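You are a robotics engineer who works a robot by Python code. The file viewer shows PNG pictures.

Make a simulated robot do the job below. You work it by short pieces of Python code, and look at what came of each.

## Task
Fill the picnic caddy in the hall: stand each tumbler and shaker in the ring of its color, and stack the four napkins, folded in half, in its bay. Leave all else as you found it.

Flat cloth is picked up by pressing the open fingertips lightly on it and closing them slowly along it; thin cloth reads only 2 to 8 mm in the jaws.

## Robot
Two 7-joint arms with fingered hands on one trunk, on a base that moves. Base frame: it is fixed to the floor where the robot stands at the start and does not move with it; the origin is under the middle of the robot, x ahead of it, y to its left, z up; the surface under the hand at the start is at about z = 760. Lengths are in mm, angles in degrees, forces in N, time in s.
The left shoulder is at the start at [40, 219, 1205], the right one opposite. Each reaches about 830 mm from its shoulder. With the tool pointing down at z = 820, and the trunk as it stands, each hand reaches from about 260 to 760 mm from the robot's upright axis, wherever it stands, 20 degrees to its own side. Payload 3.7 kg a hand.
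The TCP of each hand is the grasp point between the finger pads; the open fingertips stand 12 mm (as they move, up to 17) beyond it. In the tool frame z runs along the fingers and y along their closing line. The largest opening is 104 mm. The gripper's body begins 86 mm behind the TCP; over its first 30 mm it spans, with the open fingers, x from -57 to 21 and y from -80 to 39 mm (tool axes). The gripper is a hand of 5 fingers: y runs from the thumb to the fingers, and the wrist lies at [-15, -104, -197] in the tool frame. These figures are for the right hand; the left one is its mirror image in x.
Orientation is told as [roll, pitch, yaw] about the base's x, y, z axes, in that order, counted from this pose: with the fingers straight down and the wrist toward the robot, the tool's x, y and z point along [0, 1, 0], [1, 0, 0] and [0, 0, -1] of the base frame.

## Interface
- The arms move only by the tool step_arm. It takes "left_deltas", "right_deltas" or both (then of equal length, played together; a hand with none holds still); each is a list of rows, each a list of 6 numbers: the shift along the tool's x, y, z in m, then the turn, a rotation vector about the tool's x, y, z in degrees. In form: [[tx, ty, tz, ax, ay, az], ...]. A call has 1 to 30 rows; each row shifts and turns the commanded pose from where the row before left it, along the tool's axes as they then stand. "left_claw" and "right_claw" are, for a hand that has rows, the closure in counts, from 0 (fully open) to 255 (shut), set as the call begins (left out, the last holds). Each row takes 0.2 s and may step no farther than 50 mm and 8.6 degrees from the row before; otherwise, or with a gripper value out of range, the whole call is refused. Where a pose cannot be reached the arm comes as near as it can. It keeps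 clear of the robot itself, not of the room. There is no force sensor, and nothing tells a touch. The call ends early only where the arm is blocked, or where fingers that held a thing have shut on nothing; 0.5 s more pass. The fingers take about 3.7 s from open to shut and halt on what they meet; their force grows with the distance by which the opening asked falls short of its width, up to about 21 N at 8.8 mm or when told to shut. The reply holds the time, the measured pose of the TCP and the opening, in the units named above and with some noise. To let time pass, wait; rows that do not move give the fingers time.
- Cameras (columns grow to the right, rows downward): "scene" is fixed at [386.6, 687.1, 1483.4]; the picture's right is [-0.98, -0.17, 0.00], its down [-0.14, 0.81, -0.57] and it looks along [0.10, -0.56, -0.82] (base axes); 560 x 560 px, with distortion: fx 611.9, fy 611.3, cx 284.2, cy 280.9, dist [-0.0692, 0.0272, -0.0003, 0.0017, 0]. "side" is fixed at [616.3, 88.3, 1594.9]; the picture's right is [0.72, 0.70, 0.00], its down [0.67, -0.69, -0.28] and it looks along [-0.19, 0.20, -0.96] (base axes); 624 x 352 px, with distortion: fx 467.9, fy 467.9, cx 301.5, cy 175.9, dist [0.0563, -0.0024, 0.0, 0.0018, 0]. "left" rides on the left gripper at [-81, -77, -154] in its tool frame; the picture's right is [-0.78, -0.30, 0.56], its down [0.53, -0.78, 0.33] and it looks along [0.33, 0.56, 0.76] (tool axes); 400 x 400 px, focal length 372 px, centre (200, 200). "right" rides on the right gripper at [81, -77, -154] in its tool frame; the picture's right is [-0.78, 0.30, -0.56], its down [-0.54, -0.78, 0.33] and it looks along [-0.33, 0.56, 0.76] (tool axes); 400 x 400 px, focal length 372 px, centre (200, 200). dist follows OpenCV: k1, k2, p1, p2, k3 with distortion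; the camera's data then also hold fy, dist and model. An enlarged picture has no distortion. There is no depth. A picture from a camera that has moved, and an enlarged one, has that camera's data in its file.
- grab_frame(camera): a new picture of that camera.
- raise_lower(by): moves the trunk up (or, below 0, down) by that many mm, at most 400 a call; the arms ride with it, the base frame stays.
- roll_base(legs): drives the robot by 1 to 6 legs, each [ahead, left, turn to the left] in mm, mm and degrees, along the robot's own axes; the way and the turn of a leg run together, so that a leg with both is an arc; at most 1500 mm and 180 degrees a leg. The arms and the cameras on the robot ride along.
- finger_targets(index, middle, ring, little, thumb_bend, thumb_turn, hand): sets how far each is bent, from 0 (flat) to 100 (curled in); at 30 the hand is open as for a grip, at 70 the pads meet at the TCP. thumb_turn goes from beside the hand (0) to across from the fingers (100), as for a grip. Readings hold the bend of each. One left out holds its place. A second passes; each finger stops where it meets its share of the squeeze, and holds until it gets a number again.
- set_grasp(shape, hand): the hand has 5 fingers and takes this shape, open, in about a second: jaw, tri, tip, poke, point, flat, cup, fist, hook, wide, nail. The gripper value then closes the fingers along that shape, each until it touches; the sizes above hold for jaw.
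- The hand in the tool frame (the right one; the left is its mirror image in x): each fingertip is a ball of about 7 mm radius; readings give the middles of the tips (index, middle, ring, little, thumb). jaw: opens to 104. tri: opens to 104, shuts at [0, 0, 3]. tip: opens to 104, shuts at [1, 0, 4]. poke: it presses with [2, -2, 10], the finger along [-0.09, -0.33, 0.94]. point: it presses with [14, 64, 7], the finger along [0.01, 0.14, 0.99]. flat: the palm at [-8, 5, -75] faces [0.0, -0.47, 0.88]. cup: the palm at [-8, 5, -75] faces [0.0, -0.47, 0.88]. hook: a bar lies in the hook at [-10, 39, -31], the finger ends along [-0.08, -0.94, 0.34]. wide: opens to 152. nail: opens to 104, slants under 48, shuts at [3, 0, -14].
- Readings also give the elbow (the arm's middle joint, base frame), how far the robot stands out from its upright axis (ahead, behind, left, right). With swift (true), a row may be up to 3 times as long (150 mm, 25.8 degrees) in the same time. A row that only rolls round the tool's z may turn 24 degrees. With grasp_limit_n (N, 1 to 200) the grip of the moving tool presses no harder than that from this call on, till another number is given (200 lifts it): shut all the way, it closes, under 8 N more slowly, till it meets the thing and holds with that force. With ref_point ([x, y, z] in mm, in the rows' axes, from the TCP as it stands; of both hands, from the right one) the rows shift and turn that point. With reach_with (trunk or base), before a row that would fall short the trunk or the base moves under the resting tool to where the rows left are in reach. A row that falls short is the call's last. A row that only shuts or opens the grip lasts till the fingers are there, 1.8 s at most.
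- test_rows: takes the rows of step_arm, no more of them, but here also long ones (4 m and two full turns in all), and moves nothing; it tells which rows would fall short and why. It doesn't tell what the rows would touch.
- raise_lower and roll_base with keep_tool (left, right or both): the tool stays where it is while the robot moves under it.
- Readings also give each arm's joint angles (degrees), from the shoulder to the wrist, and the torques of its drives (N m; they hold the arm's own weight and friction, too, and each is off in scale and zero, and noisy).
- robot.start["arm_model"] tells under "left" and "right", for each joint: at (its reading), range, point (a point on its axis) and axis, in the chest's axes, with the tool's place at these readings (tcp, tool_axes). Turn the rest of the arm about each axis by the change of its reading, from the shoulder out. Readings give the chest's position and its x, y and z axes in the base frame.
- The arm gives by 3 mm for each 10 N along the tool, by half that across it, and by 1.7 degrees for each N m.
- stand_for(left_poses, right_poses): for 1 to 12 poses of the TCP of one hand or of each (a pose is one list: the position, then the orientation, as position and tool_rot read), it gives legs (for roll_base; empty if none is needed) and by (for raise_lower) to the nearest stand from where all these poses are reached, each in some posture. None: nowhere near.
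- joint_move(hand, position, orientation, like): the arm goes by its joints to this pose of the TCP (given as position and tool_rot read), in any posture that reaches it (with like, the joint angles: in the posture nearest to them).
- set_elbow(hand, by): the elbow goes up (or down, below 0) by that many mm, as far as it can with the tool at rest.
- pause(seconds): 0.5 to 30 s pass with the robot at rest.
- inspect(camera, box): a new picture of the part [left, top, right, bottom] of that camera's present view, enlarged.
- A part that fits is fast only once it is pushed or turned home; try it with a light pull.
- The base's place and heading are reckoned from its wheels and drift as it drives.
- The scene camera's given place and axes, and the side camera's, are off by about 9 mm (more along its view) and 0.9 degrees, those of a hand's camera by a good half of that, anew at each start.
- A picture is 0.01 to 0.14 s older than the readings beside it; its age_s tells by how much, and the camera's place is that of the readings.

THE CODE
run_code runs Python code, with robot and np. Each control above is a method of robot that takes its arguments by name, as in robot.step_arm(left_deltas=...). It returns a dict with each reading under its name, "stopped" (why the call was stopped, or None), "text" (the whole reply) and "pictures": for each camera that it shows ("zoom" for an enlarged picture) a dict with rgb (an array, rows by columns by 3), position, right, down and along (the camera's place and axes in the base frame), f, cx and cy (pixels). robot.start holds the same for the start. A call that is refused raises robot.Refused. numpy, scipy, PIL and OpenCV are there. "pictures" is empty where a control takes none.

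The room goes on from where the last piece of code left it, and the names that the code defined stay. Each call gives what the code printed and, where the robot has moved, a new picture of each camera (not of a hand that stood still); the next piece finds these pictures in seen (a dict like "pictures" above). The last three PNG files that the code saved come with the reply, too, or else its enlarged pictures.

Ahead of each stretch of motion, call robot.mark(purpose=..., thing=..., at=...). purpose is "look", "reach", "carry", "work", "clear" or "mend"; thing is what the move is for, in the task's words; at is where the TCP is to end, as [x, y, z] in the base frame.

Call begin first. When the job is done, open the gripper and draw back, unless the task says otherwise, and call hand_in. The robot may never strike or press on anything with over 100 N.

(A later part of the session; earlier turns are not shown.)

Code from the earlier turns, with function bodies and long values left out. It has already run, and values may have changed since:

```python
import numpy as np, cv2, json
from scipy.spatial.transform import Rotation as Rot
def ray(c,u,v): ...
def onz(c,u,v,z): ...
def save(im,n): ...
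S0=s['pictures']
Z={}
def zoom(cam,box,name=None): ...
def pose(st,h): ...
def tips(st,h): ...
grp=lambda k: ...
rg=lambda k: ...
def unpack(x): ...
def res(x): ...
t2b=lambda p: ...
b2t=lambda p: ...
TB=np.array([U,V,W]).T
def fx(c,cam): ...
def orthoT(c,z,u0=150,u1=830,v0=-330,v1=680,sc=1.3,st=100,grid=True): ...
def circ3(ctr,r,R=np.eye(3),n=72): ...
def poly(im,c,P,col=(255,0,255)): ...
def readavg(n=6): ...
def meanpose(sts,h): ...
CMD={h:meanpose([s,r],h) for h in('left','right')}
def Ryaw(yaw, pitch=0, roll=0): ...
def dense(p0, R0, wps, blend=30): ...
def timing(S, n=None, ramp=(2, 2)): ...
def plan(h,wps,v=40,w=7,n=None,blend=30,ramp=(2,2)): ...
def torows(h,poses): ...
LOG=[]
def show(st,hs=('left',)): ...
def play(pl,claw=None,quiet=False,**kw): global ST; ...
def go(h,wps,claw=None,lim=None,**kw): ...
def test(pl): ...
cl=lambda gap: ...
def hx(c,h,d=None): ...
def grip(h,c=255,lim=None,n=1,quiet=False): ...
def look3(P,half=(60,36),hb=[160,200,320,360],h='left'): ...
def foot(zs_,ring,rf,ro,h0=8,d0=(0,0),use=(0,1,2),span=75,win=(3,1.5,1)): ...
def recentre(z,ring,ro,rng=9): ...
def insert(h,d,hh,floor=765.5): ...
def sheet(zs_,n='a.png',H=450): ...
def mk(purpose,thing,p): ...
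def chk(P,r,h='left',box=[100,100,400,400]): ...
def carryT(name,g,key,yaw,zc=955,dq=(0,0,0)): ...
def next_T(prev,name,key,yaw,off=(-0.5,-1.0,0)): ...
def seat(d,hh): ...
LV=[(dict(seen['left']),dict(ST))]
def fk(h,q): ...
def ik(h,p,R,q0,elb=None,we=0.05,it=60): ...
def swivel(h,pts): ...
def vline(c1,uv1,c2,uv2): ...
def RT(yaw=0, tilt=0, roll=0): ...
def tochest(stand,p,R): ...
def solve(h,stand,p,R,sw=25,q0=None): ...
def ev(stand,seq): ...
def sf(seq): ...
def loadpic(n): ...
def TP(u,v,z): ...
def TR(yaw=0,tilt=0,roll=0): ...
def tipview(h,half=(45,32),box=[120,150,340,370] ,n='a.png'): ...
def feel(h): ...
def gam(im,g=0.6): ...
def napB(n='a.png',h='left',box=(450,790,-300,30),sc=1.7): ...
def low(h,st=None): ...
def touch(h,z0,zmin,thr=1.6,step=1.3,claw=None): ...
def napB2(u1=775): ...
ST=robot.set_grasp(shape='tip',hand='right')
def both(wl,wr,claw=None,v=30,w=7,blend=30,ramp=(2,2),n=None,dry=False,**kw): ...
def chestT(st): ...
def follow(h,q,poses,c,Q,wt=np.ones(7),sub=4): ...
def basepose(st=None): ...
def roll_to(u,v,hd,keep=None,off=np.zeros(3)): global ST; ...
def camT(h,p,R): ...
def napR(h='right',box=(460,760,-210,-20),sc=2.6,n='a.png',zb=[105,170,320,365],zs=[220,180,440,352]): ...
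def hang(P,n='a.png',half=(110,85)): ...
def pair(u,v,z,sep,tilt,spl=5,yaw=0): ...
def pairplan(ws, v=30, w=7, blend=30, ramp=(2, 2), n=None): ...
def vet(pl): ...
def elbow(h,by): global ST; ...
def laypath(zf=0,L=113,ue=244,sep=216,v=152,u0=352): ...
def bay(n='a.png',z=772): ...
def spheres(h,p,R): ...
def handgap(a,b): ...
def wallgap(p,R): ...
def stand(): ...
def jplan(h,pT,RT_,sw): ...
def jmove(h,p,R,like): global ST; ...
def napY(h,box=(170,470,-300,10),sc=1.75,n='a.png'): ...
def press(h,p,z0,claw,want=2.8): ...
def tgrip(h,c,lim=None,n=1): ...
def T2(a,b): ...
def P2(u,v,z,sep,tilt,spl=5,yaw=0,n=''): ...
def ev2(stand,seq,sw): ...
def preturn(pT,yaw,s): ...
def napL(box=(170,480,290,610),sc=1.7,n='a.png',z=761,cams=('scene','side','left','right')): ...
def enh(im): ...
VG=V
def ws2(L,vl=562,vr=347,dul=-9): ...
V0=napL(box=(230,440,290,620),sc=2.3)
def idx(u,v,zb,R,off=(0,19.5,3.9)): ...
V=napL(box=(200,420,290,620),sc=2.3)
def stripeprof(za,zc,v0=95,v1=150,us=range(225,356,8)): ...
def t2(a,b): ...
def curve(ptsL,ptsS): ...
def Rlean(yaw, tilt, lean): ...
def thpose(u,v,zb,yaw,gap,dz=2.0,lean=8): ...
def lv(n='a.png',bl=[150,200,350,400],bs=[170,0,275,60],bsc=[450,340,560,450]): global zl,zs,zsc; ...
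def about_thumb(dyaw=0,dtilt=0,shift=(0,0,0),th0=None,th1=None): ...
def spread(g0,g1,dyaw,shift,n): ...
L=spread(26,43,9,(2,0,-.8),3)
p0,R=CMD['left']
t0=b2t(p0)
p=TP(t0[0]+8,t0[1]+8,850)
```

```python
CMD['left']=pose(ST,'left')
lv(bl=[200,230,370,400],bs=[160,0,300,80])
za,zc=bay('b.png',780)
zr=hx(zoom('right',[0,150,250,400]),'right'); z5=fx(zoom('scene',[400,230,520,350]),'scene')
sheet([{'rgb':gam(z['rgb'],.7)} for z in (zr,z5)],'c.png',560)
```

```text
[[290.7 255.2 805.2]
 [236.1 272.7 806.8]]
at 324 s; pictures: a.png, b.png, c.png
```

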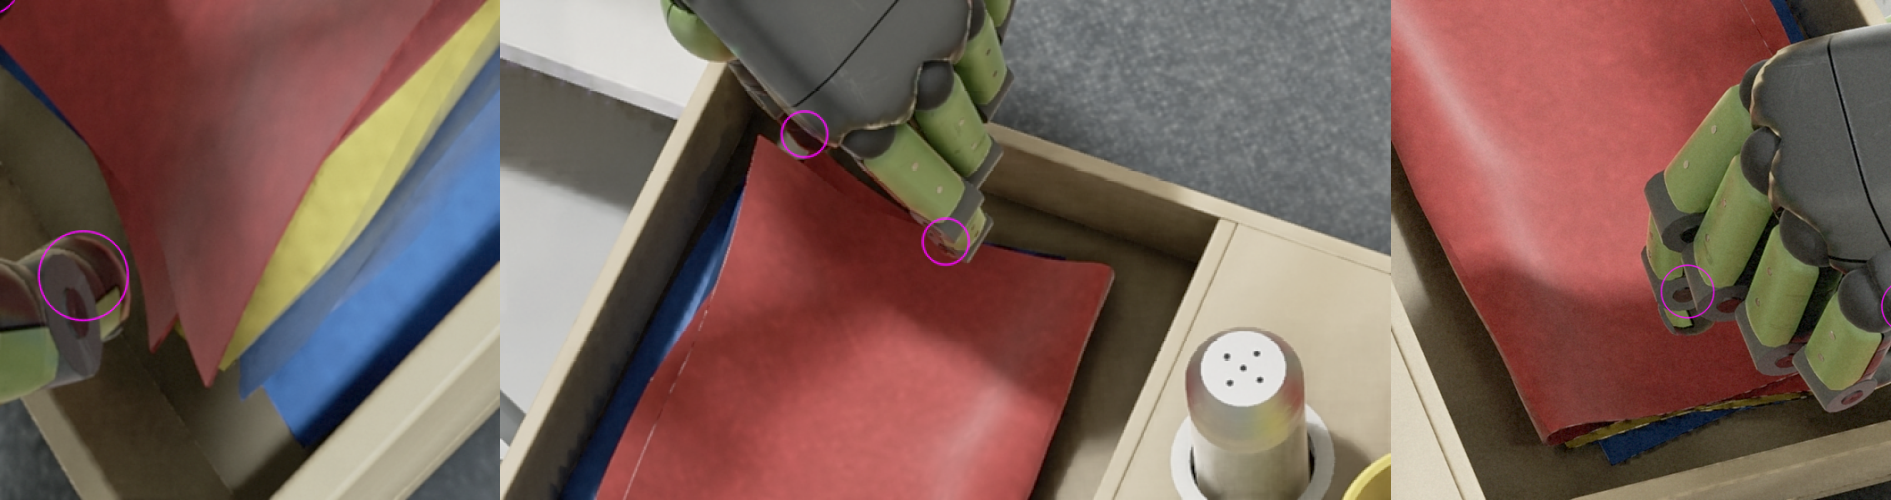

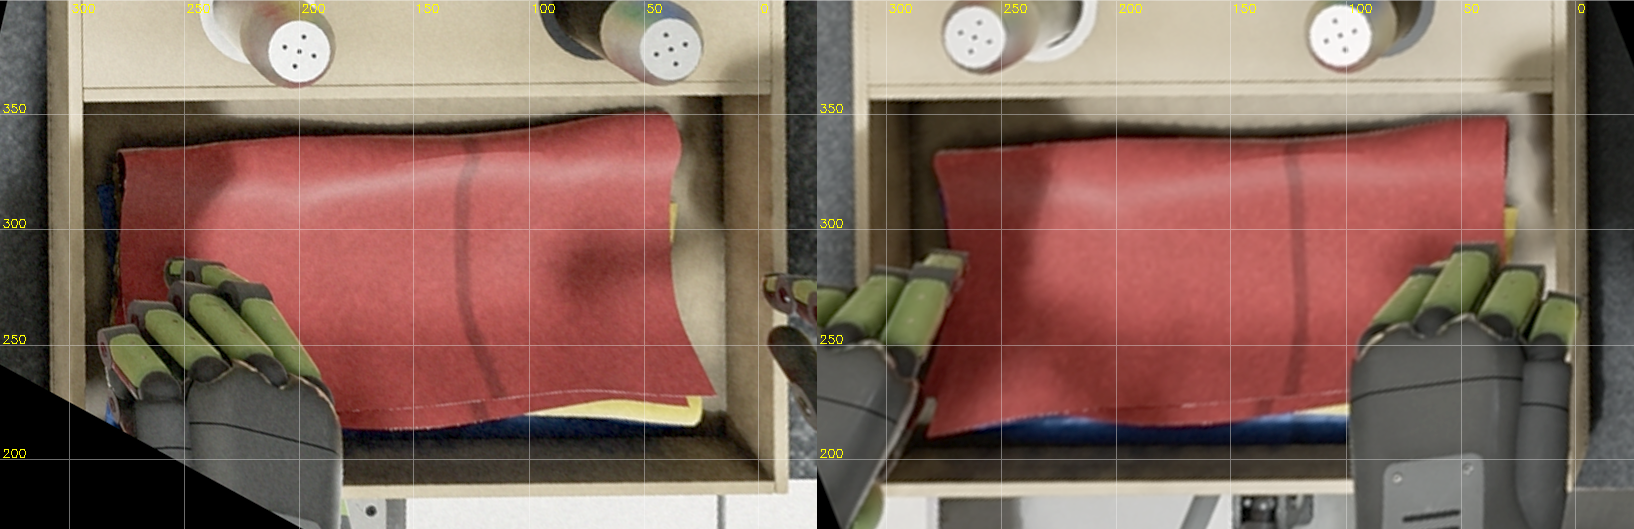

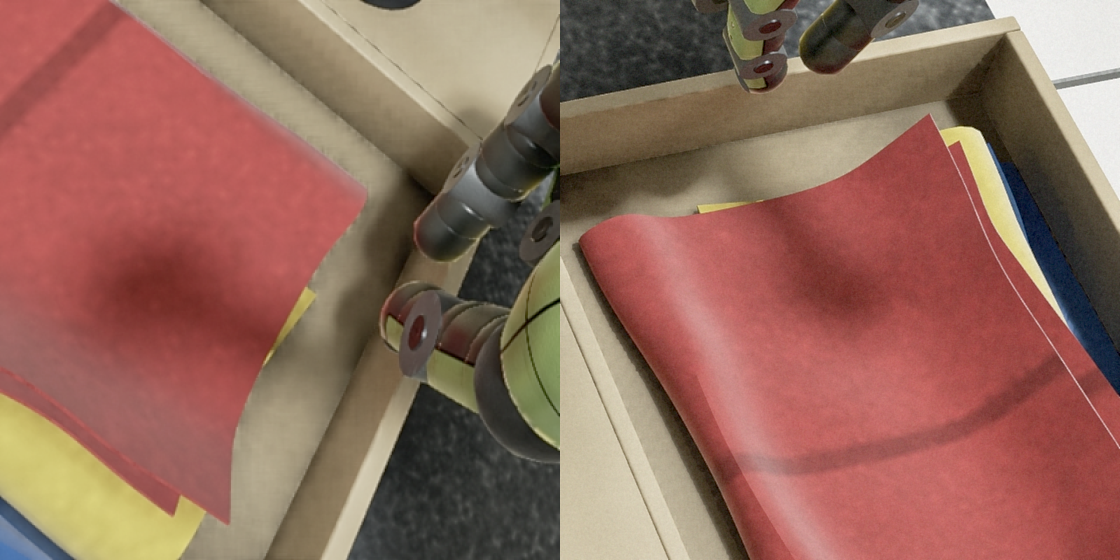

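```python
last=None
for s in LOG:
    k=[x for x in s if x.startswith('robot x')]
    if k:
        b=s[k[0]]; bt=b2t([b[0],b[1],0]); cur=(round(bt[0]),round(bt[1]),round(b[2]-23),round(s['chest position'][2]))
        if last is None or np.abs(np.subtract(cur,last)).max()>8: print(s['time_s'],cur, s.get('stands out'))
        last=cur
za=fx(zoom('scene',[110,440,430,560]),'scene'); zc=fx(zoom('side',[320,0,520,113]),'side')
save(np.hstack([gam(orthoT(q,760,450,790,280,620,2.0,50),.7) for q in (za,zc)]),'a.png')
for st_ in [(30,230,10,0),(20,230,15,0),(0,230,15,0),(30,215,20,0)]:
    ev2(st_,P2(611,448,770,215,5,n='pick')+P2(611,448,960,215,10,n='lift'),{'left':12,'right':25})
```

```text
4.0 (4, -3, -23, 1204) [460.0, 310.0, 540.0, 280.0]
123.4 (-2, 58, -23, 1204) [640.0, 310.0, 380.0, 280.0]
126.2 (22, 145, -14, 1205) [670.0, 310.0, 280.0, 360.0]
153.3 (-134, 147, -14, 1205) [600.0, 310.0, 490.0, 310.0]
216.2 (-161, 166, 5, 1206) [540.0, 310.0, 430.0, 320.0]
284.0 (-207, 156, 0, 1206) [510.0, 310.0, 360.0, 340.0]
stand (30, 230, 10, 0)
 pick    left   e0 d542 mar32(j2) sw12 elb[202. 533. 953.] q[ 33.   9.  -6.  63.  22. -54. -17.]
 pick    right  e0 d546 mar18(j2) sw25 elb[296.  96. 964.] q[ 37.  -5. -43.  61. -10. -64.  52.]
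 lift    left   e0 d472 mar35(j2) sw12 elb[228. 554. 981.] q[ 40.  12.  -5.  86.  23. -79.  -9.]
 lift    right  e0 d478 mar19(j2) sw25 elb[331.  99. 997.] q[ 46.  -4. -39.  85.  -7. -89.  43.]
stand (20, 230, 15, 0)
 pick    left   e0 d568 mar28(j2) sw13 elb[203. 531. 976.] q[ 40.   5. -12.  51.  24. -50. -19.]
 pick    right  e0 d536 mar23(j2) sw25 elb[299.  94. 957.] q[ 36.  -0. -40.  65. -10. -65.  51.]
 lift    left   e0 d501 mar30(j2) sw12 elb[218. 551. 999.] q[ 46.   7. -10.  78.  23. -75. -10.]
 lift    right  e0 d468 mar23(j2) sw25 elb[336. 100. 992.] q[ 45.   0. -36.  88.  -7. -91.  43.]
stand (0, 230, 15, 0)
 pick    left   e0 d585 mar27(j2) sw13 elb[206. 529. 998.] q[ 46.   4. -12.  41.  25. -46. -20.]
 pick    right  e0 d551 mar22(j2) sw24 elb[289. 103. 967.] q[ 39.  -1. -38.  59.  -9. -62.  50.]
 lift    left   e0 d520 mar30(j2) sw12 elb[ 211.  549. 1013.] q[ 49.   7. -10.  71.  23. -72. -10.]
 lift    right  e0 d483 mar23(j2) sw25 elb[ 323.  103. 1000.] q[ 47.  -0. -35.  83.  -6. -88.  42.]
stand (30, 215, 20, 0)
 pick    left   e0 d580 mar25(j2) sw13 elb[206. 520. 991.] q[ 44.   2. -14.  44.  26. -47. -22.]
 pick    right  e0 d521 mar26(j2) sw25 elb[314.  82. 947.] q[ 33.   3. -38.  71. -11. -69.  54.]
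 lift    left   e0 d515 mar28(j2) sw12 elb[ 215.  540. 1009.] q[ 48.   5. -12.  73.  24. -73. -12.]
 lift    right  e0 d451 mar21(j6) sw25 elb[354.  95. 983.] q[ 43.   3. -34.  92.  -8. -94.  44.]
at 324 s; pictures: a.png
```

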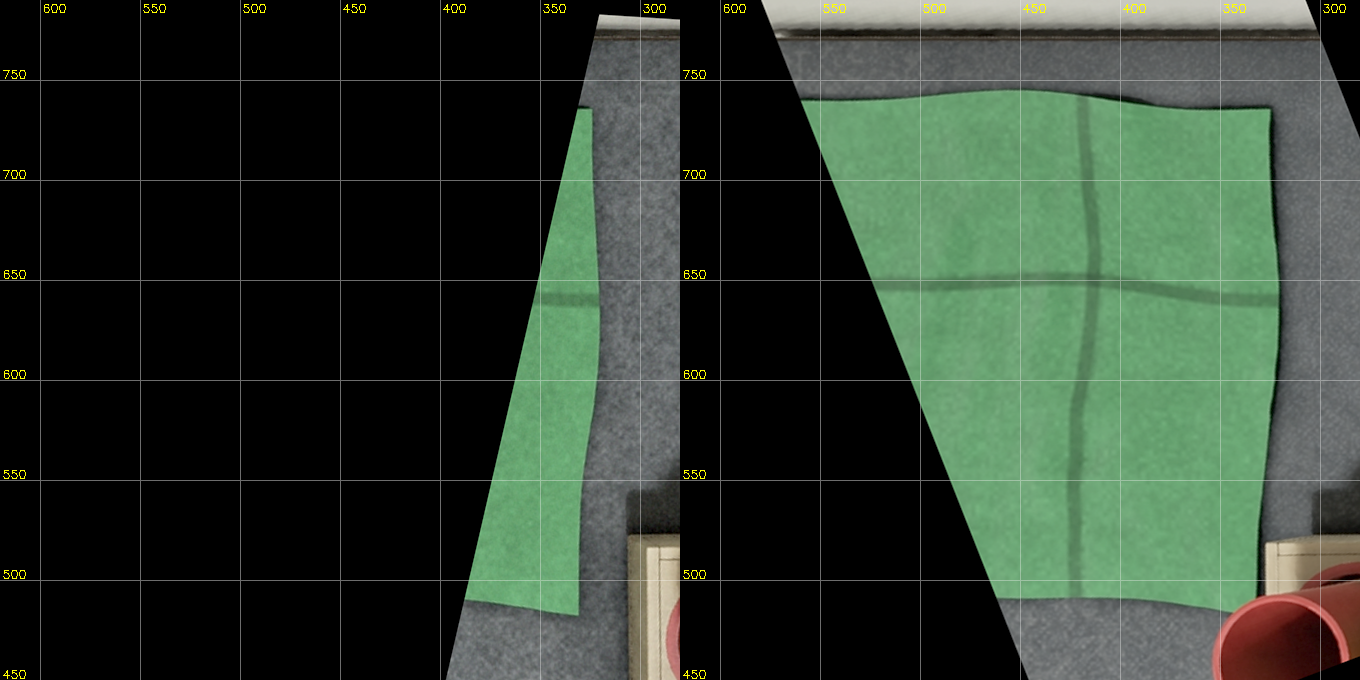

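```python
print([k for k in S0], list(Z.keys()))
sheet([{'rgb':gam(S0[c]['rgb'],.75)} for c in ('left','right','side')],'a.png',500)
cands=[]
for s in LOG:
    P_=s.get('pictures',{})
    if 'left' in P_:
        c=P_['left']; cands.append((s['time_s'],b2t(np.array(c['position'])).round(),(TB.T@np.array(c['along'])).round(2),c))
print(len(cands))
for t,p_,a_,c in cands[::max(1,len(cands)//30)]: print(t,p_,a_)
```

```text
['scene', 'right', 'left', 'side'] ['sc_a', 'si_a', 'si_b', 'a', 'b', 'c', 'g0']
0
at 324 s; pictures: a.png
```

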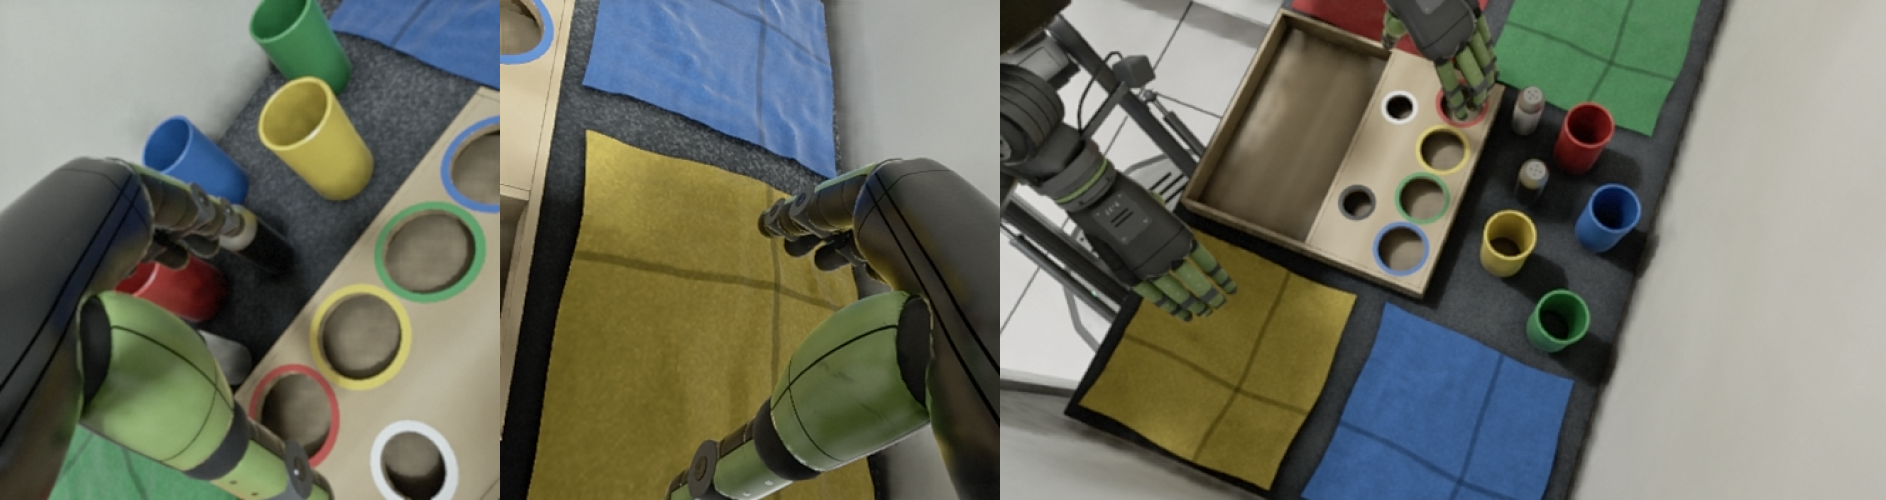

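```python
found=[]
def scan(n,x,d=0):
    if isinstance(x,dict) and 'rgb' in x and 'position' in x:
        found.append((n,b2t(np.array(x['position'])).round().tolist(),(TB.T@np.array(x['along'])).round(2).tolist(),round(x['f']),x))
    elif isinstance(x,dict) and d<2:
        for k,v in x.items(): scan(f'{n}[{k}]',v,d+1)
    elif isinstance(x,(list,tuple)) and d<2 and len(x)<20:
        for k,v in enumerate(x): scan(f'{n}[{k}]',v,d+1)
for n,x in list(globals().items()):
    if not n.startswith('_') and n not in('found',): scan(n,x)
for f in found:
    if f[1][2]<1400: print(f[:4])
```

```text
('seen[right]', [190.0, 93.0, 986.0], [0.66, -0.24, -0.71], 372)
('seen[left]', [162.0, 189.0, 952.0], [0.65, 0.25, -0.72], 372)
('S0[right]', [245.0, 33.0, 1044.0], [0.38, -0.52, -0.76], 372)
('S0[left]', [354.0, 156.0, 1094.0], [0.64, 0.09, -0.77], 372)
('Z[g0]', [552.0, 169.0, 976.0], [0.26, 0.59, -0.76], 929)
('L0', [354.0, 156.0, 1094.0], [0.64, 0.09, -0.77], 372)
('R0', [245.0, 33.0, 1044.0], [0.38, -0.52, -0.76], 372)
('o[left]', [230.0, 187.0, 950.0], [0.62, 0.28, -0.74], 372)
('o[right]', [191.0, 92.0, 987.0], [0.66, -0.25, -0.71], 372)
('extra[5][1]', [245.0, 33.0, 1044.0], [0.38, -0.52, -0.76], 372)
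('extra[7][1]', [245.0, 33.0, 1044.0], [0.38, -0.52, -0.76], 372)
('extra[9][1]', [245.0, 33.0, 1044.0], [0.38, -0.52, -0.76], 372)
('extra[12][1]', [245.0, 33.0, 1044.0], [0.38, -0.52, -0.76], 372)
('V[left]', [198.0, 496.0, 926.0], [0.62, 0.21, -0.75], 372)
('V[right]', [170.0, 435.0, 924.0], [0.52, -0.37, -0.77], 372)
('st[pictures][left]', [241.0, 479.0, 924.0], [0.58, 0.29, -0.76], 372)
('zl', [165.0, 192.0, 953.0], [0.65, 0.25, -0.72], 874)
('G0', [552.0, 169.0, 976.0], [0.26, 0.59, -0.76], 929)
('LV[0][0]', [572.0, 175.0, 991.0], [0.54, 0.35, -0.76], 372)
('z1', [132.0, 212.0, 921.0], [0.73, 0.12, -0.67], 1238)
('zr', [192.0, 92.0, 987.0], [0.66, -0.25, -0.71], 594)
('cw', [442.0, 4.0, 1020.0], [0.42, -0.45, -0.79], 372)
('lz', [244.0, 215.0, 1003.0], [0.58, 0.29, -0.76], 495)
('rz', [200.0, 228.0, 1083.0], [0.62, -0.28, -0.73], 372)
('V0[left]', [257.0, 487.0, 931.0], [0.46, 0.39, -0.8], 372)
('V0[right]', [270.0, 423.0, 929.0], [0.56, -0.22, -0.8], 372)
('VG[left]', [218.0, 464.0, 1081.0], [0.63, 0.29, -0.72], 372)
('VG[right]', [229.0, 393.0, 1081.0], [0.63, -0.28, -0.72], 372)
('L2', [201.0, 297.0, 1082.0], [0.62, 0.29, -0.73], 929)
at 324 s; pictures: none, as the robot has not moved
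```

```python
sheet([{'rgb':gam(c['rgb'],.7)} for c in (V['left'],V0['left'],VG['left'],LV[0][0])],'a.png',450)
save(gam(orthoT(VG['left'],760,200,900,300,950,1.2,100),.7),'b.png')
```

```text
at 324 s; pictures: a.png, b.png
```

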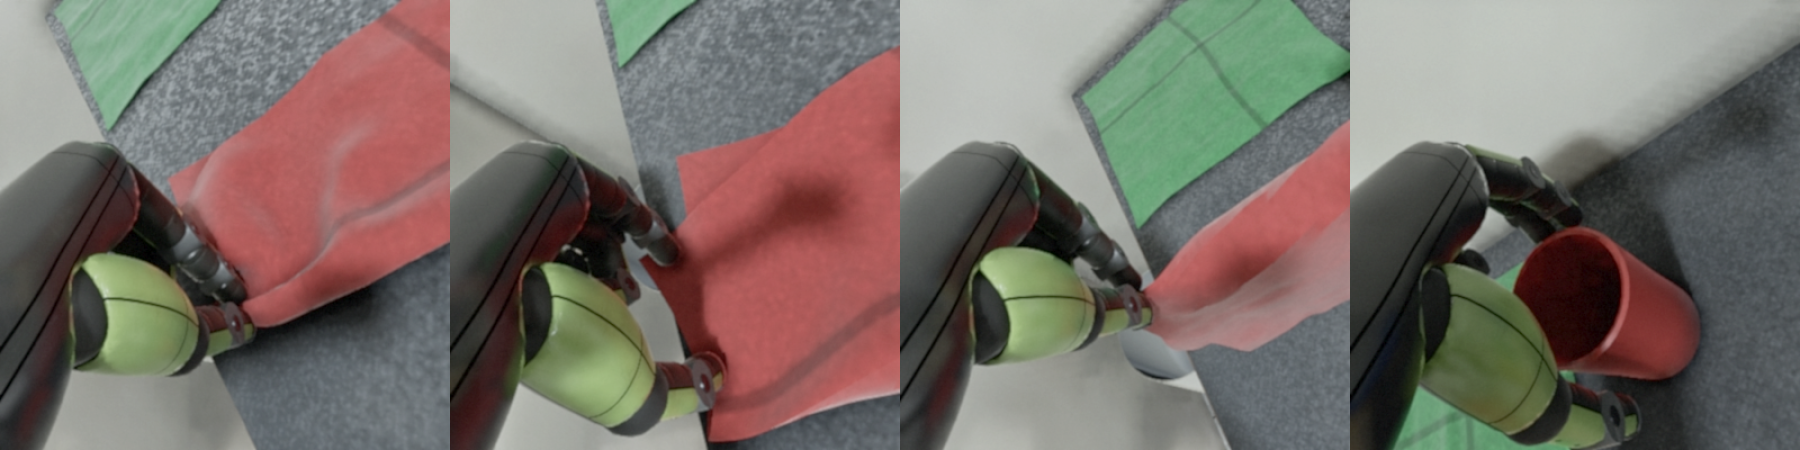

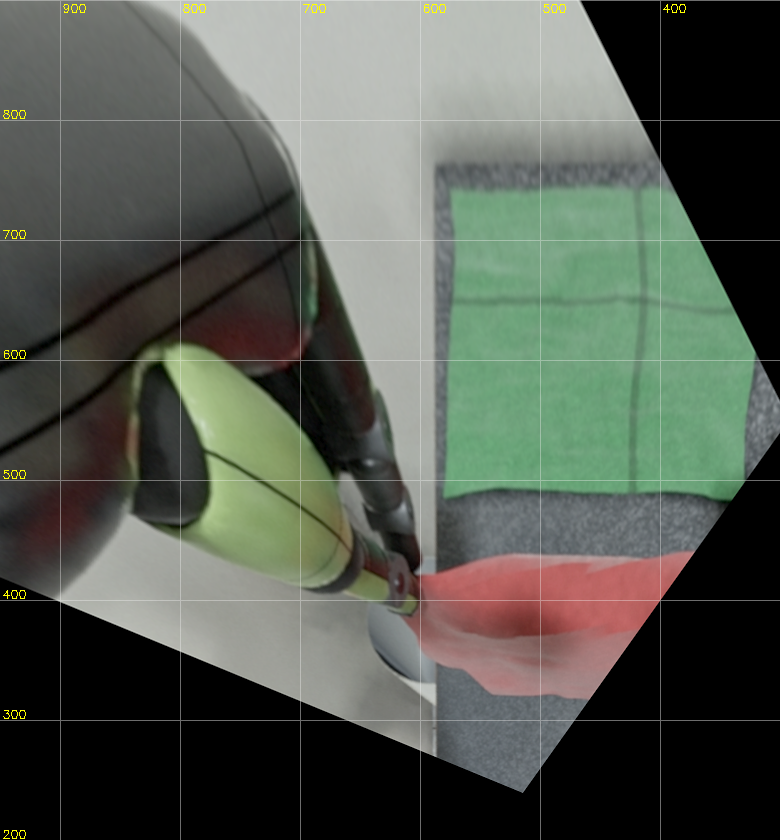

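```python
k=400/450
c=V0['left']
for px in ((5,78),(60,108),(110,135)):
    d=TB.T@ray(c,px[0]*k,px[1]*k); p_=b2t(np.array(c['position'])); print('corner',(p_+d*(778-p_[0])/d[0]).round())
c=VG['left']
for px in ((300,392),(322,440),(250,378),(225,345)):
    print('floor',b2t(onz(c,px[0]*k,px[1]*k,0)).round())
save(cv2.resize(gam(VG['left']['rgb'][250:400,150:330],.8),None,fx=4,fy=4,interpolation=cv2.INTER_CUBIC),'a.png')
```

```text
corner [778. 876. 688.]
corner [778. 871. 600.]
corner [778. 866. 501.]
floor [540. 889.   0.]
floor [417. 887.   0.]
floor [ 643. 1013.    0.]
floor [ 773. 1055.    0.]
at 324 s; pictures: a.png
```

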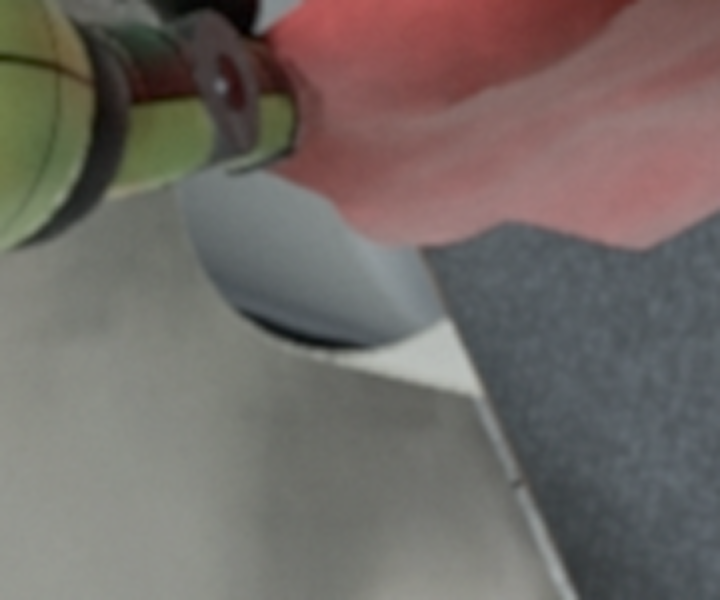

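```python
prev={}
for s in LOG:
    if not (126<s['time_s']<262) or 'left_position' not in s: continue
    for h in('left','right'):
        p_,R_=pose(s,h); T_=b2t(tips(s,h)[[0,4]]); t_=b2t(p_)
        key=np.r_[t_,s[h+'_finger_gap']]
        if t_[2]<800 and (h not in prev or np.abs(key-prev[h]).max()>1.5):
            zt=TB.T@R_[:,2]; yt=TB.T@R_[:,1]
            print(f"{s['time_s']:.1f} {h:5s} T{t_.round(1)} tilt{np.degrees(np.arcsin(yt[2])):.1f} yaw{np.degrees(np.arctan2(yt[1],yt[0])):.0f} gap{s[h+'_finger_gap']} idx{T_[0][0]:.0f}/{T_[0][2]-7:.1f} th{T_[1][0]:.0f}/{T_[1][2]-7:.1f} tq{s[h+'_joint torques'][3]},{s[h+'_joint torques'][5]} {s[h+'_shape']}")
        prev[h]=key
```

```text
126.2 left  T[640.7  47.2 797.8] tilt-1.0 yaw-4 gap14.6 idx650/788.8 th634/789.7 tq6.04,0.46 tip
131.0 right T[ 513.5 -132.4  780.6] tilt-7.0 yaw-10 gap56.0 idx548/765.0 th478/774.8 tq4.74,0.63 tip
131.8 right T[ 513.4 -132.2  778.1] tilt-6.9 yaw-10 gap56.0 idx548/762.6 th478/772.3 tq4.22,0.64 tip
133.2 right T[ 513.  -132.4  773.5] tilt-6.9 yaw-10 gap56.0 idx548/758.0 th477/767.7 tq4.34,0.66 tip
136.3 right T[ 472.2 -129.4  771.9] tilt-6.4 yaw-10 gap59.2 idx509/757.0 th437/765.7 tq3.01,-0.5 tip
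139.6 left  T[640.3  49.8 796.5] tilt0.1 yaw-11 gap14.6 idx649/787.7 th633/788.3 tq5.56,0.59 tip
139.6 right T[ 604.3 -154.   771.6] tilt-1.1 yaw-3 gap57.0 idx640/759.7 th568/762.1 tq4.73,0.69 tip
140.3 right T[ 604.5 -154.6  768.4] tilt-1.1 yaw-3 gap56.9 idx640/756.5 th568/758.9 tq4.35,0.73 tip
142.4 right T[ 604.  -154.4  767.3] tilt-0.6 yaw-3 gap32.8 idx620/758.2 th584/758.6 tq4.39,0.77 tip
143.3 right T[ 604.  -153.9  767.1] tilt-0.6 yaw-3 gap20.0 idx613/757.9 th591/759.4 tq4.14,0.8 tip
144.4 right T[ 604.2 -154.   767.8] tilt-0.5 yaw-3 gap9.9 idx611/757.9 th593/759.8 tq3.66,0.55 tip
164.5 left  T[244.4 260.1 785.1] tilt12.0 yaw-5 gap14.7 idx254/778.3 th238/775.5 tq5.93,0.61 tip
164.5 right T[244.5  44.1 784.7] tilt12.1 yaw5 gap9.3 idx250/777.5 th236/774.3 tq4.73,0.59 tip
166.0 left  T[242.6 260.8 786.3] tilt12.0 yaw-5 gap25.9 idx263/779.4 th223/771.6 tq5.84,0.43 tip
166.0 right T[242.9  43.5 785.8] tilt12.0 yaw5 gap25.4 idx263/778.6 th222/771.7 tq4.91,0.67 tip
174.3 left  T[324.  -43.4 774.6] tilt-0.9 yaw-3 gap44.8 idx354/763.2 th293/764.8 tq4.61,0.25 tip
175.3 left  T[322.6 -45.4 769.6] tilt-0.5 yaw-3 gap44.9 idx352/758.2 th292/759.6 tq2.88,0.32 tip
177.5 left  T[322.9 -46.6 770.2] tilt-0.5 yaw-3 gap27.7 idx344/759.1 th300/760.9 tq3.31,-0.14 tip
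178.2 left  T[322.3 -46.5 769.6] tilt-0.3 yaw-3 gap29.5 idx344/758.6 th300/759.2 tq1.25,0.07 tip
179.5 left  T[324.1 -45.9 768.4] tilt-0.3 yaw-3 gap17.6 idx336/758.7 th316/760.5 tq3.38,-0.11 tip
180.7 left  T[323.9 -46.4 769. ] tilt-0.3 yaw-3 gap11.4 idx334/758.8 th317/760.9 tq2.43,-0.14 tip
182.6 left  T[321.7 -34.1 787.4] tilt0.1 yaw-8 gap8.1 idx329/777.2 th315/779.3 tq3.83,0.21 tip
185.3 left  T[322.1 -17.6 793.5] tilt-0.2 yaw-13 gap8.1 idx329/783.3 th315/785.4 tq3.47,0.13 tip
185.3 right T[ 316.8 -228.9  794.3] tilt-0.2 yaw-0 gap50.4 idx350/783.2 th283/784.7 tq5.01,0.7 tip
186.8 right T[ 314.6 -230.6  770.8] tilt-0.1 yaw-0 gap44.0 idx343/759.6 th285/761.2 tq5.09,0.82 tip
189.3 right T[ 314.7 -230.6  771.1] tilt-0.1 yaw-0 gap0.0 idx319/760.2 th306/760.6 tq5.09,0.76 tip
191.5 right T[ 315.  -229.6  786.9] tilt-0.1 yaw-0 gap0.0 idx320/776.0 th306/776.4 tq5.14,0.68 tip
203.0 left  T[238.3 262.4 796.9] tilt8.0 yaw-5 gap8.1 idx246/787.8 th232/787.9 tq3.66,-0.11 tip
203.0 right T[239.6  45.8 799.3] tilt7.9 yaw5 gap0.0 idx246/788.2 th232/787.3 tq4.51,0.47 tip
204.4 left  T[238.4 262.7 797. ] tilt8.0 yaw-5 gap24.0 idx257/789.0 th220/784.8 tq4.06,-0.06 tip
204.4 right T[239.6  45.7 799.5] tilt7.9 yaw5 gap24.6 idx258/791.1 th221/787.1 tq4.73,0.66 tip
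211.2 right T[328.7 168.6 788.9] tilt7.8 yaw8 gap5.7 idx336/779.6 th321/778.6 tq4.88,0.62 tip
218.5 left  T[325.3 553.7 778.8] tilt-0.9 yaw-4 gap46.3 idx356/767.4 th295/770.5 tq5.6,0.73 tip
218.5 right T[317.9 336.6 779.2] tilt-0.6 yaw4 gap45.9 idx348/768.5 th287/769.0 tq3.15,0.26 tip
219.9 left  T[324.9 554.1 770.4] tilt-0.4 yaw-4 gap45.0 idx354/758.9 th294/761.8 tq4.03,0.14 tip
219.9 right T[315.3 338.5 766.5] tilt-0.3 yaw3 gap45.9 idx345/755.9 th284/756.2 tq2.91,0.03 tip
222.3 left  T[325.  554.8 768.6] tilt0.2 yaw-4 gap22.4 idx334/759.7 th312/760.7 tq6.19,0.65 tip
222.3 right T[315.  339.7 765.3] tilt-0.8 yaw3 gap23.9 idx325/756.4 th300/757.4 tq2.85,-0.02 tip
223.5 left  T[324.4 554.5 776.9] tilt-0.2 yaw-4 gap25.3 idx343/766.3 th304/766.8 tq5.97,0.61 tip
223.5 right T[316.2 339.7 773.7] tilt-0.2 yaw3 gap24.9 idx335/762.5 th295/763.3 tq2.46,0.08 tip
225.3 left  T[324.9 553.9 770. ] tilt-0.0 yaw-4 gap50.7 idx358/759.3 th291/760.2 tq3.73,0.35 tip
225.3 right T[321.4 339.7 766.5] tilt-0.3 yaw3 gap44.3 idx351/756.4 th291/756.8 tq1.17,-0.05 tip
230.0 left  T[325.4 553.9 771.6] tilt0.2 yaw-4 gap0.0 idx338/759.8 th321/760.2 tq2.64,-0.15 tip
230.0 right T[319.2 341.  766.8] tilt-0.4 yaw3 gap0.0 idx319/756.1 th303/757.1 tq0.5,-0.08 tip
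231.6 left  T[324.9 553.2 796.1] tilt-0.2 yaw-4 gap0.0 idx337/783.8 th323/784.9 tq5.53,0.65 tip
231.6 right T[323.8 340.  790.8] tilt-0.2 yaw2 gap0.7 idx323/781.3 th310/780.8 tq2.48,-0.03 tip
239.8 left  T[262.6 561.8 780.2] tilt3.1 yaw-5 gap0.0 idx275/768.6 th261/768.9 tq5.28,0.62 tip
239.8 right T[270.3 347.5 777.7] tilt3.1 yaw5 gap0.7 idx269/768.2 th257/767.0 tq2.81,-0.11 tip
241.1 left  T[262.2 561.8 779.8] tilt3.1 yaw-5 gap20.6 idx279/769.9 th244/768.7 tq5.86,0.73 tip
241.1 right T[270.6 347.2 777.8] tilt3.1 yaw5 gap19.3 idx288/767.4 th252/766.9 tq2.51,-0.04 tip
244.6 left  T[314.4 571.5 772.4] tilt-3.6 yaw6 gap44.8 idx344/760.2 th284/764.9 tq4.88,0.56 tip
244.6 right T[350.3 359.2 769. ] tilt-4.0 yaw12 gap44.3 idx379/756.3 th320/761.8 tq1.8,0.13 tip
248.1 left  T[313.9 571.8 770.9] tilt-3.8 yaw6 gap0.0 idx315/761.1 th304/760.0 tq5.72,0.65 tip
248.1 right T[349.9 359.9 767.4] tilt-4.2 yaw12 gap0.0 idx352/755.9 th347/755.9 tq1.28,-0.1 tip
252.2 left  T[314.5 571.5 781. ] tilt-3.8 yaw6 gap0.0 idx318/770.0 th307/770.1 tq5.47,0.66 tip
252.2 right T[349.8 357.9 776.1] tilt-4.2 yaw12 gap0.0 idx352/764.6 th345/765.6 tq1.96,0.32 tip
254.2 left  T[313.  576.6 776.6] tilt-7.8 yaw3 gap23.5 idx331/763.4 th292/769.0 tq6.0,0.58 tip
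254.2 right T[344.7 362.9 771.8] tilt-8.0 yaw12 gap23.8 idx363/759.2 th324/765.4 tq2.05,0.2 tip
255.1 left  T[312.8 574.4 772.7] tilt-7.6 yaw3 gap23.7 idx331/759.5 th292/765.0 tq4.5,0.25 tip
255.1 right T[344.7 363.  769.3] tilt-7.7 yaw12 gap23.6 idx363/756.8 th326/761.6 tq1.15,-0.22 tip
257.3 left  T[361.2 567.1 772.7] tilt-7.8 yaw-6 gap22.5 idx379/759.0 th339/765.5 tq4.48,0.78 tip
257.3 right T[336.8 353.2 769.1] tilt-7.5 yaw4 gap23.4 idx354/756.2 th318/761.4 tq0.89,-0.64 tip
261.4 left  T[285.2 557.2 771.8] tilt2.5 yaw-12 gap30.8 idx307/761.3 th263/760.4 tq5.72,0.67 tip
261.4 right T[250.7 350.4 768.7] tilt-3.8 yaw-4 gap43.7 idx280/756.1 th219/760.4 tq2.1,-0.1 tip
at 324 s; pictures: none, as the robot has not moved
```

```python
SG=np.array([20,228,12.])
pL,yL=preturn((607,552,905),-5,SG); pR,yR=preturn((603,335,905),5,SG)
print(pL.round(),yL,pR.round(),yR)
l0=b2t(CMD['left'][0]); r0=b2t(CMD['right'][0])
pl=both([(TP(l0[0]+25,l0[1]+12,875),TR(-17,2)),(TP(*pL),TR(yL,2))],[(TP(r0[0]+15,r0[1]+15,890),TR(4,4)),(TP(*pR),TR(yR,2))],v=30,w=6,blend=40,dry=True)
print(len(pl['left']),vet(pl),[round(handgap(a,b)) for a,b in zip(pl['left'],pl['right'])])
for a,b in zip(pl['left'],pl['right']): print(b2t(a[0]).round(),b2t(b[0]).round())
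```

```text
[435. 351. 905.] -17.0 [386. 139. 905.] -7.0
left elbow v [482, 486, 492, 494, 495, 494, 492, 488, 484, 483] end [  64.  483. 1016.] minz 937.0 margin 34 j4
right elbow v [-201, -193, -180, -161, -140, -120, -100, -80, -64, -58] end [  78.  -58. 1000.] minz 952.0 margin 24 j2
sep [241.1, 239.0, 235.0, 230.9, 227.2, 223.7, 220.9, 218.7, 217.4, 217.0] cam 70.0
['every row is in reach']
10 True [63, 63, 63, 59, 51, 43, 37, 31, 27, 26]
[267. 265. 818.] [292.  27. 846.]
[275. 269. 838.] [297.  32. 861.]
[288. 275. 862.] [306.  42. 878.]
[309. 286. 877.] [317.  55. 890.]
[333. 298. 884.] [331.  72. 895.]
[358. 311. 889.] [344.  88. 897.]
[383. 324. 894.] [358. 105. 900.]
[408. 337. 899.] [371. 121. 902.]
[427. 347. 903.] [381. 134. 904.]
[435. 351. 905.] [386. 139. 905.]
at 324 s; pictures: scene, side
```

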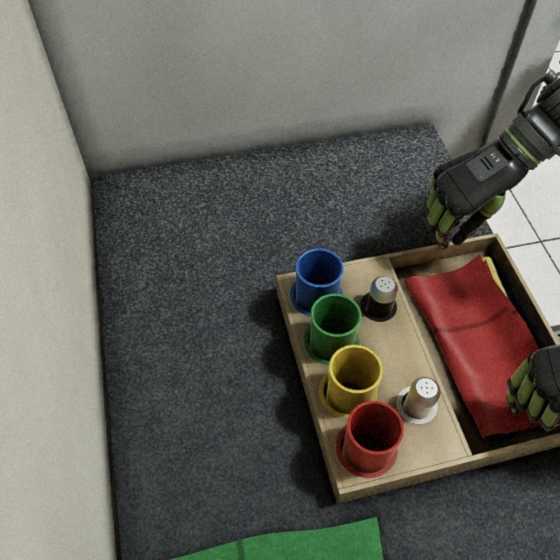

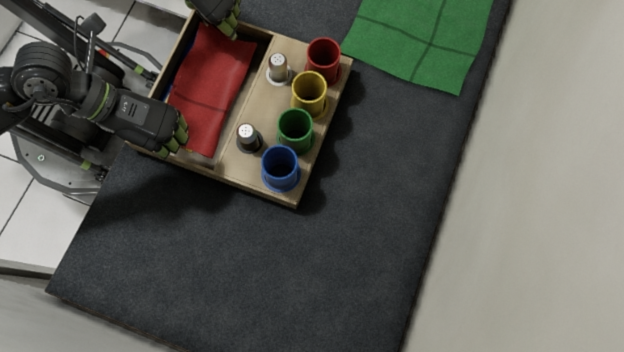

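```python
zq=fx(zoom('side',[0,0,230,130]),'side')
save(gam(zq['rgb'],1.3),'a.png')
save(np.hstack([gam(orthoT(zq,z,-600,300,200,900,0.7,100),1.3) for z in (0,450,900)]),'b.png')
```

```text
at 324 s; pictures: a.png, b.png
```

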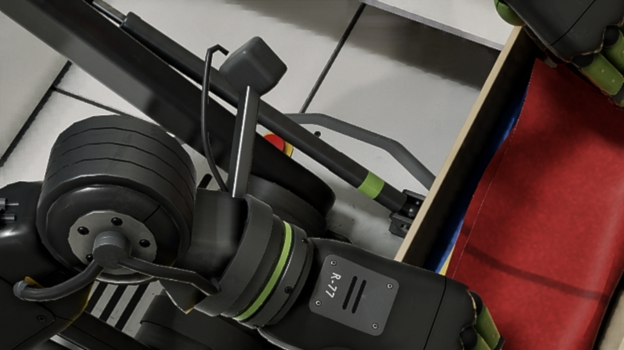

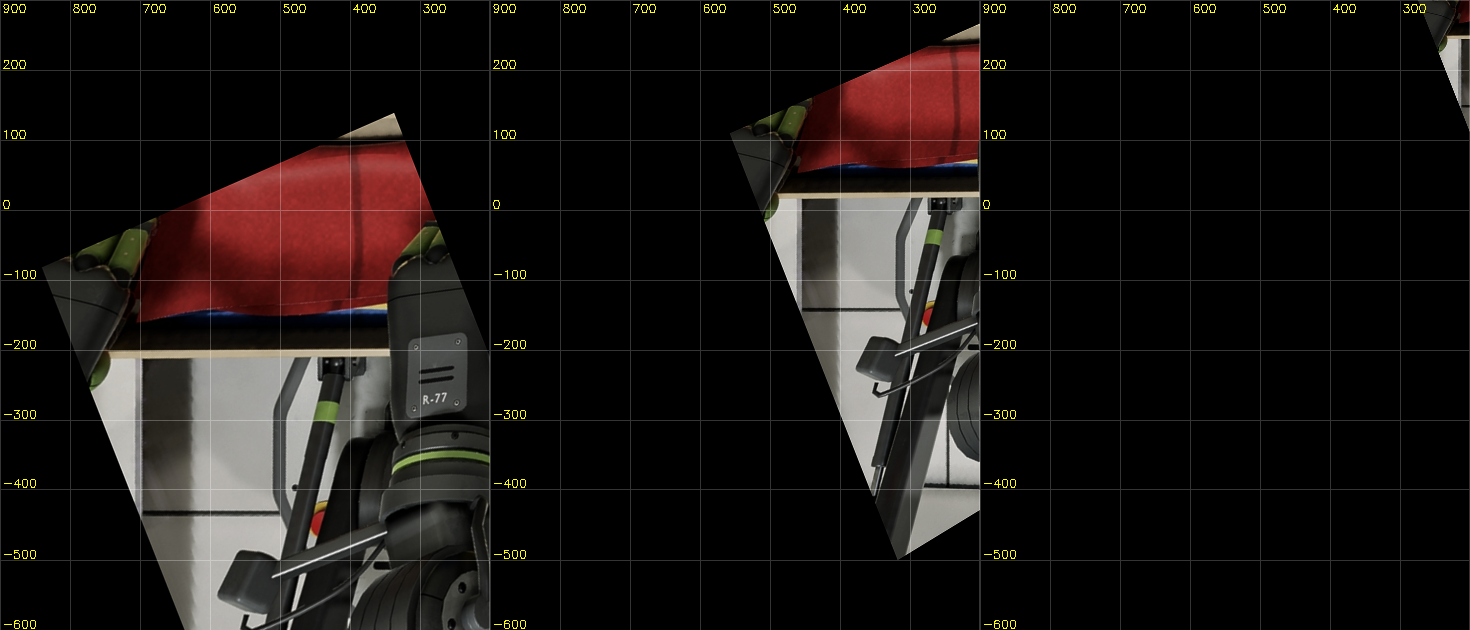

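```python
mk('reach','green napkin',TP(611,555,770))
try: play(pl,{'left':cl(32),'right':cl(40)},grasp_limit_n=200)
except RuntimeError:
    for h in('left','right'): CMD[h]=pose(ST,h)
print('swivel',[round(swivel(h,fk(h,ST[h+'_joint angles'])[2])) for h in('left','right')])
ev2(tuple(SG)+(0,),P2(607,445,905,217,2,n='hover')+P2(611,448,770,215,1,n='pick')+P2(611,448,985,215,8,n='lift'),{'left':10,'right':25})
za,zc=bay('a.png',780)
```

```text
t=327.2 left T[435.1 351.2 905.5] rot[-0.1, -2.2, 6.0] err[0.4 0.3 0.5] [-0.1 -0.2 -0. ] gap 31.6 elbT[  63.  483. 1014.] stop=None
t=327.2 right T[385.9 140.3 903.2] rot[-0.2, -1.8, 16.2] err[ 0.2  0.8 -1.8] [-0.2  0.1  0.2] gap 40.0 elbT[ 74. -55. 999.] stop=None
swivel [36, 31]
stand (np.float64(20.0), np.float64(228.0), np.float64(12.0), 0)
 hover   left   e0 d516 mar31(j2) sw10 elb[227. 538. 991.] q[ 44.   8.  -7.  72.  19. -77. -12.]
 hover   right  e0 d503 mar20(j2) sw25 elb[326.  97. 994.] q[ 46.  -3. -37.  77.  -2. -86.  43.]
 pick    left   e0 d566 mar29(j2) sw11 elb[216. 527. 977.] q[ 40.   6.  -8.  52.  21. -55. -18.]
 pick    right  e0 d554 mar19(j2) sw25 elb[303. 103. 974.] q[ 40.  -4. -41.  57.  -6. -65.  49.]
 lift    left   e0 d493 mar32(j2) sw10 elb[ 238.  548. 1007.] q[ 47.   9.  -6.  80.  21. -82. -10.]
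 lift    right  e0 d482 mar19(j2) sw25 elb[ 340.  107. 1014.] q[ 50.  -4. -36.  83.  -4. -93.  41.]
at 327 s; pictures: scene, right, left, side, a.png
```

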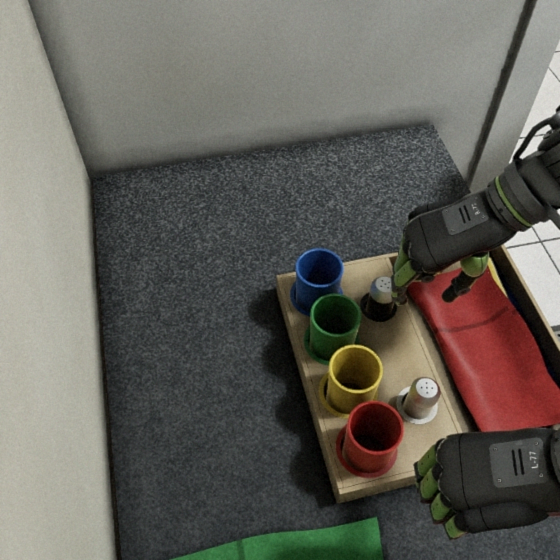

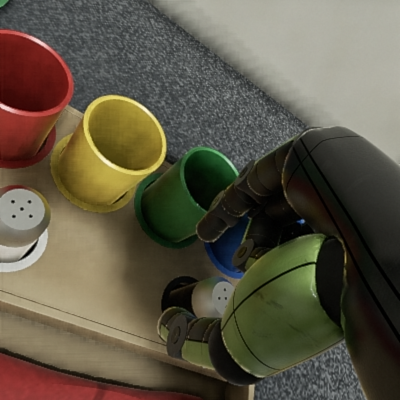

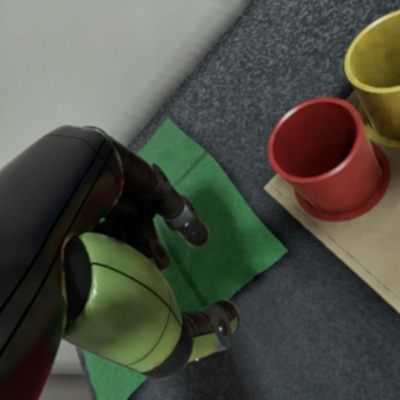

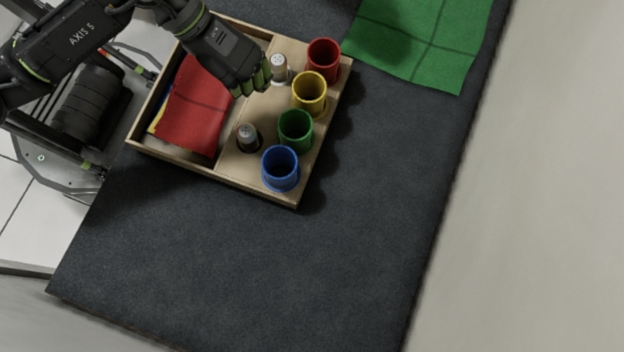

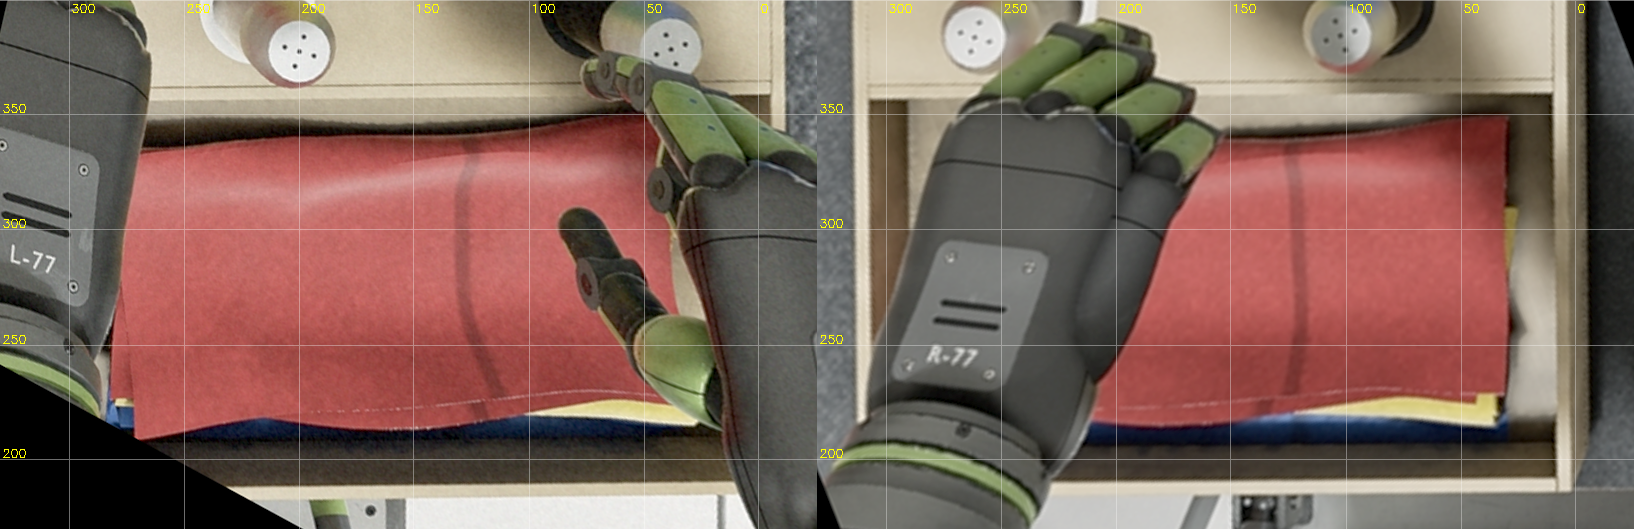

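```python
mk('reach','green napkin',TP(607,552,905))
elbow('left',-24)
print(b2t(np.array(ST['left_elbow'])).round())
```

```text
t=328.1 left T[435.1 349.6 904.9] rot[-0.1, -2.2, 5.9] err[ 0.3 -1.3 -0.1] [-0.1 -0.2 -0.1] gap 31.6 elbT[ 60. 448. 995.] stop=None
left swivel 22 [43.2, 14.8, -15.8, 75.8, 26.8, -75.4, -4.4]
[ 60. 448. 995.]
at 328 s; pictures: scene, side
```

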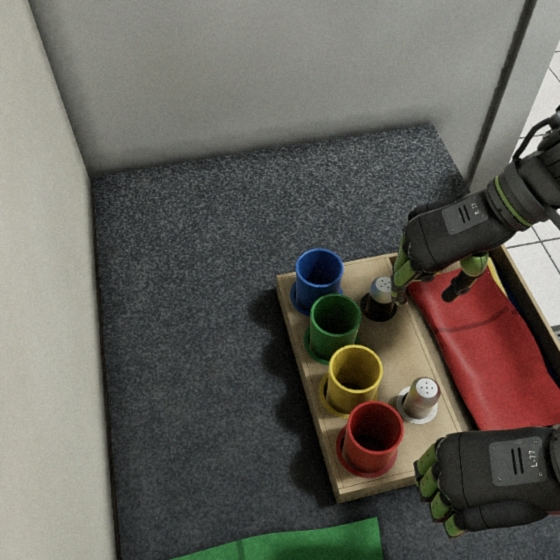

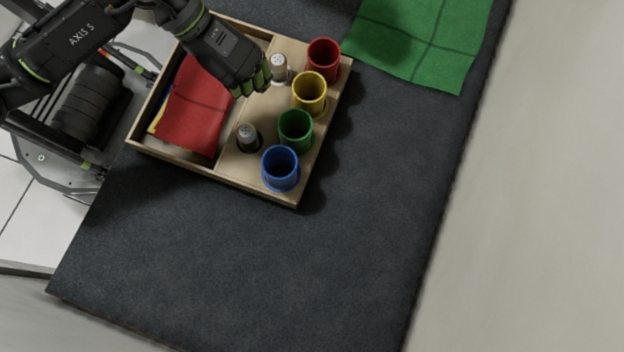

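```python
roll_to(*SG)
print(b2t(np.array(ST['left_elbow'])).round(),b2t(np.array(ST['right_elbow'])).round())
o=napL(box=(450,790,290,620),sc=1.6,n='a.png',z=760)
```

```text
leg [226.8  72.   12. ] base T [  7.7 252.1   0. ] 12.0 None
t=330.7 left T[591.1 576.8 905.1] rot[-0.1, -2.2, 18.2] err[0. 0. 0.] [0. 0. 0.] gap 31.6 elbT[204. 593. 995.] stop=None
t=330.7 right T[587.9 361.1 904.1] rot[-0.2, -1.8, 28.5] err[0. 0. 0.] [0. 0. 0.] gap 40.0 elbT[ 325.  103. 1000.] stop=None
[204. 593. 995.] [ 325.  103. 1000.]
at 331 s; pictures: scene, right, left, side, a.png
```

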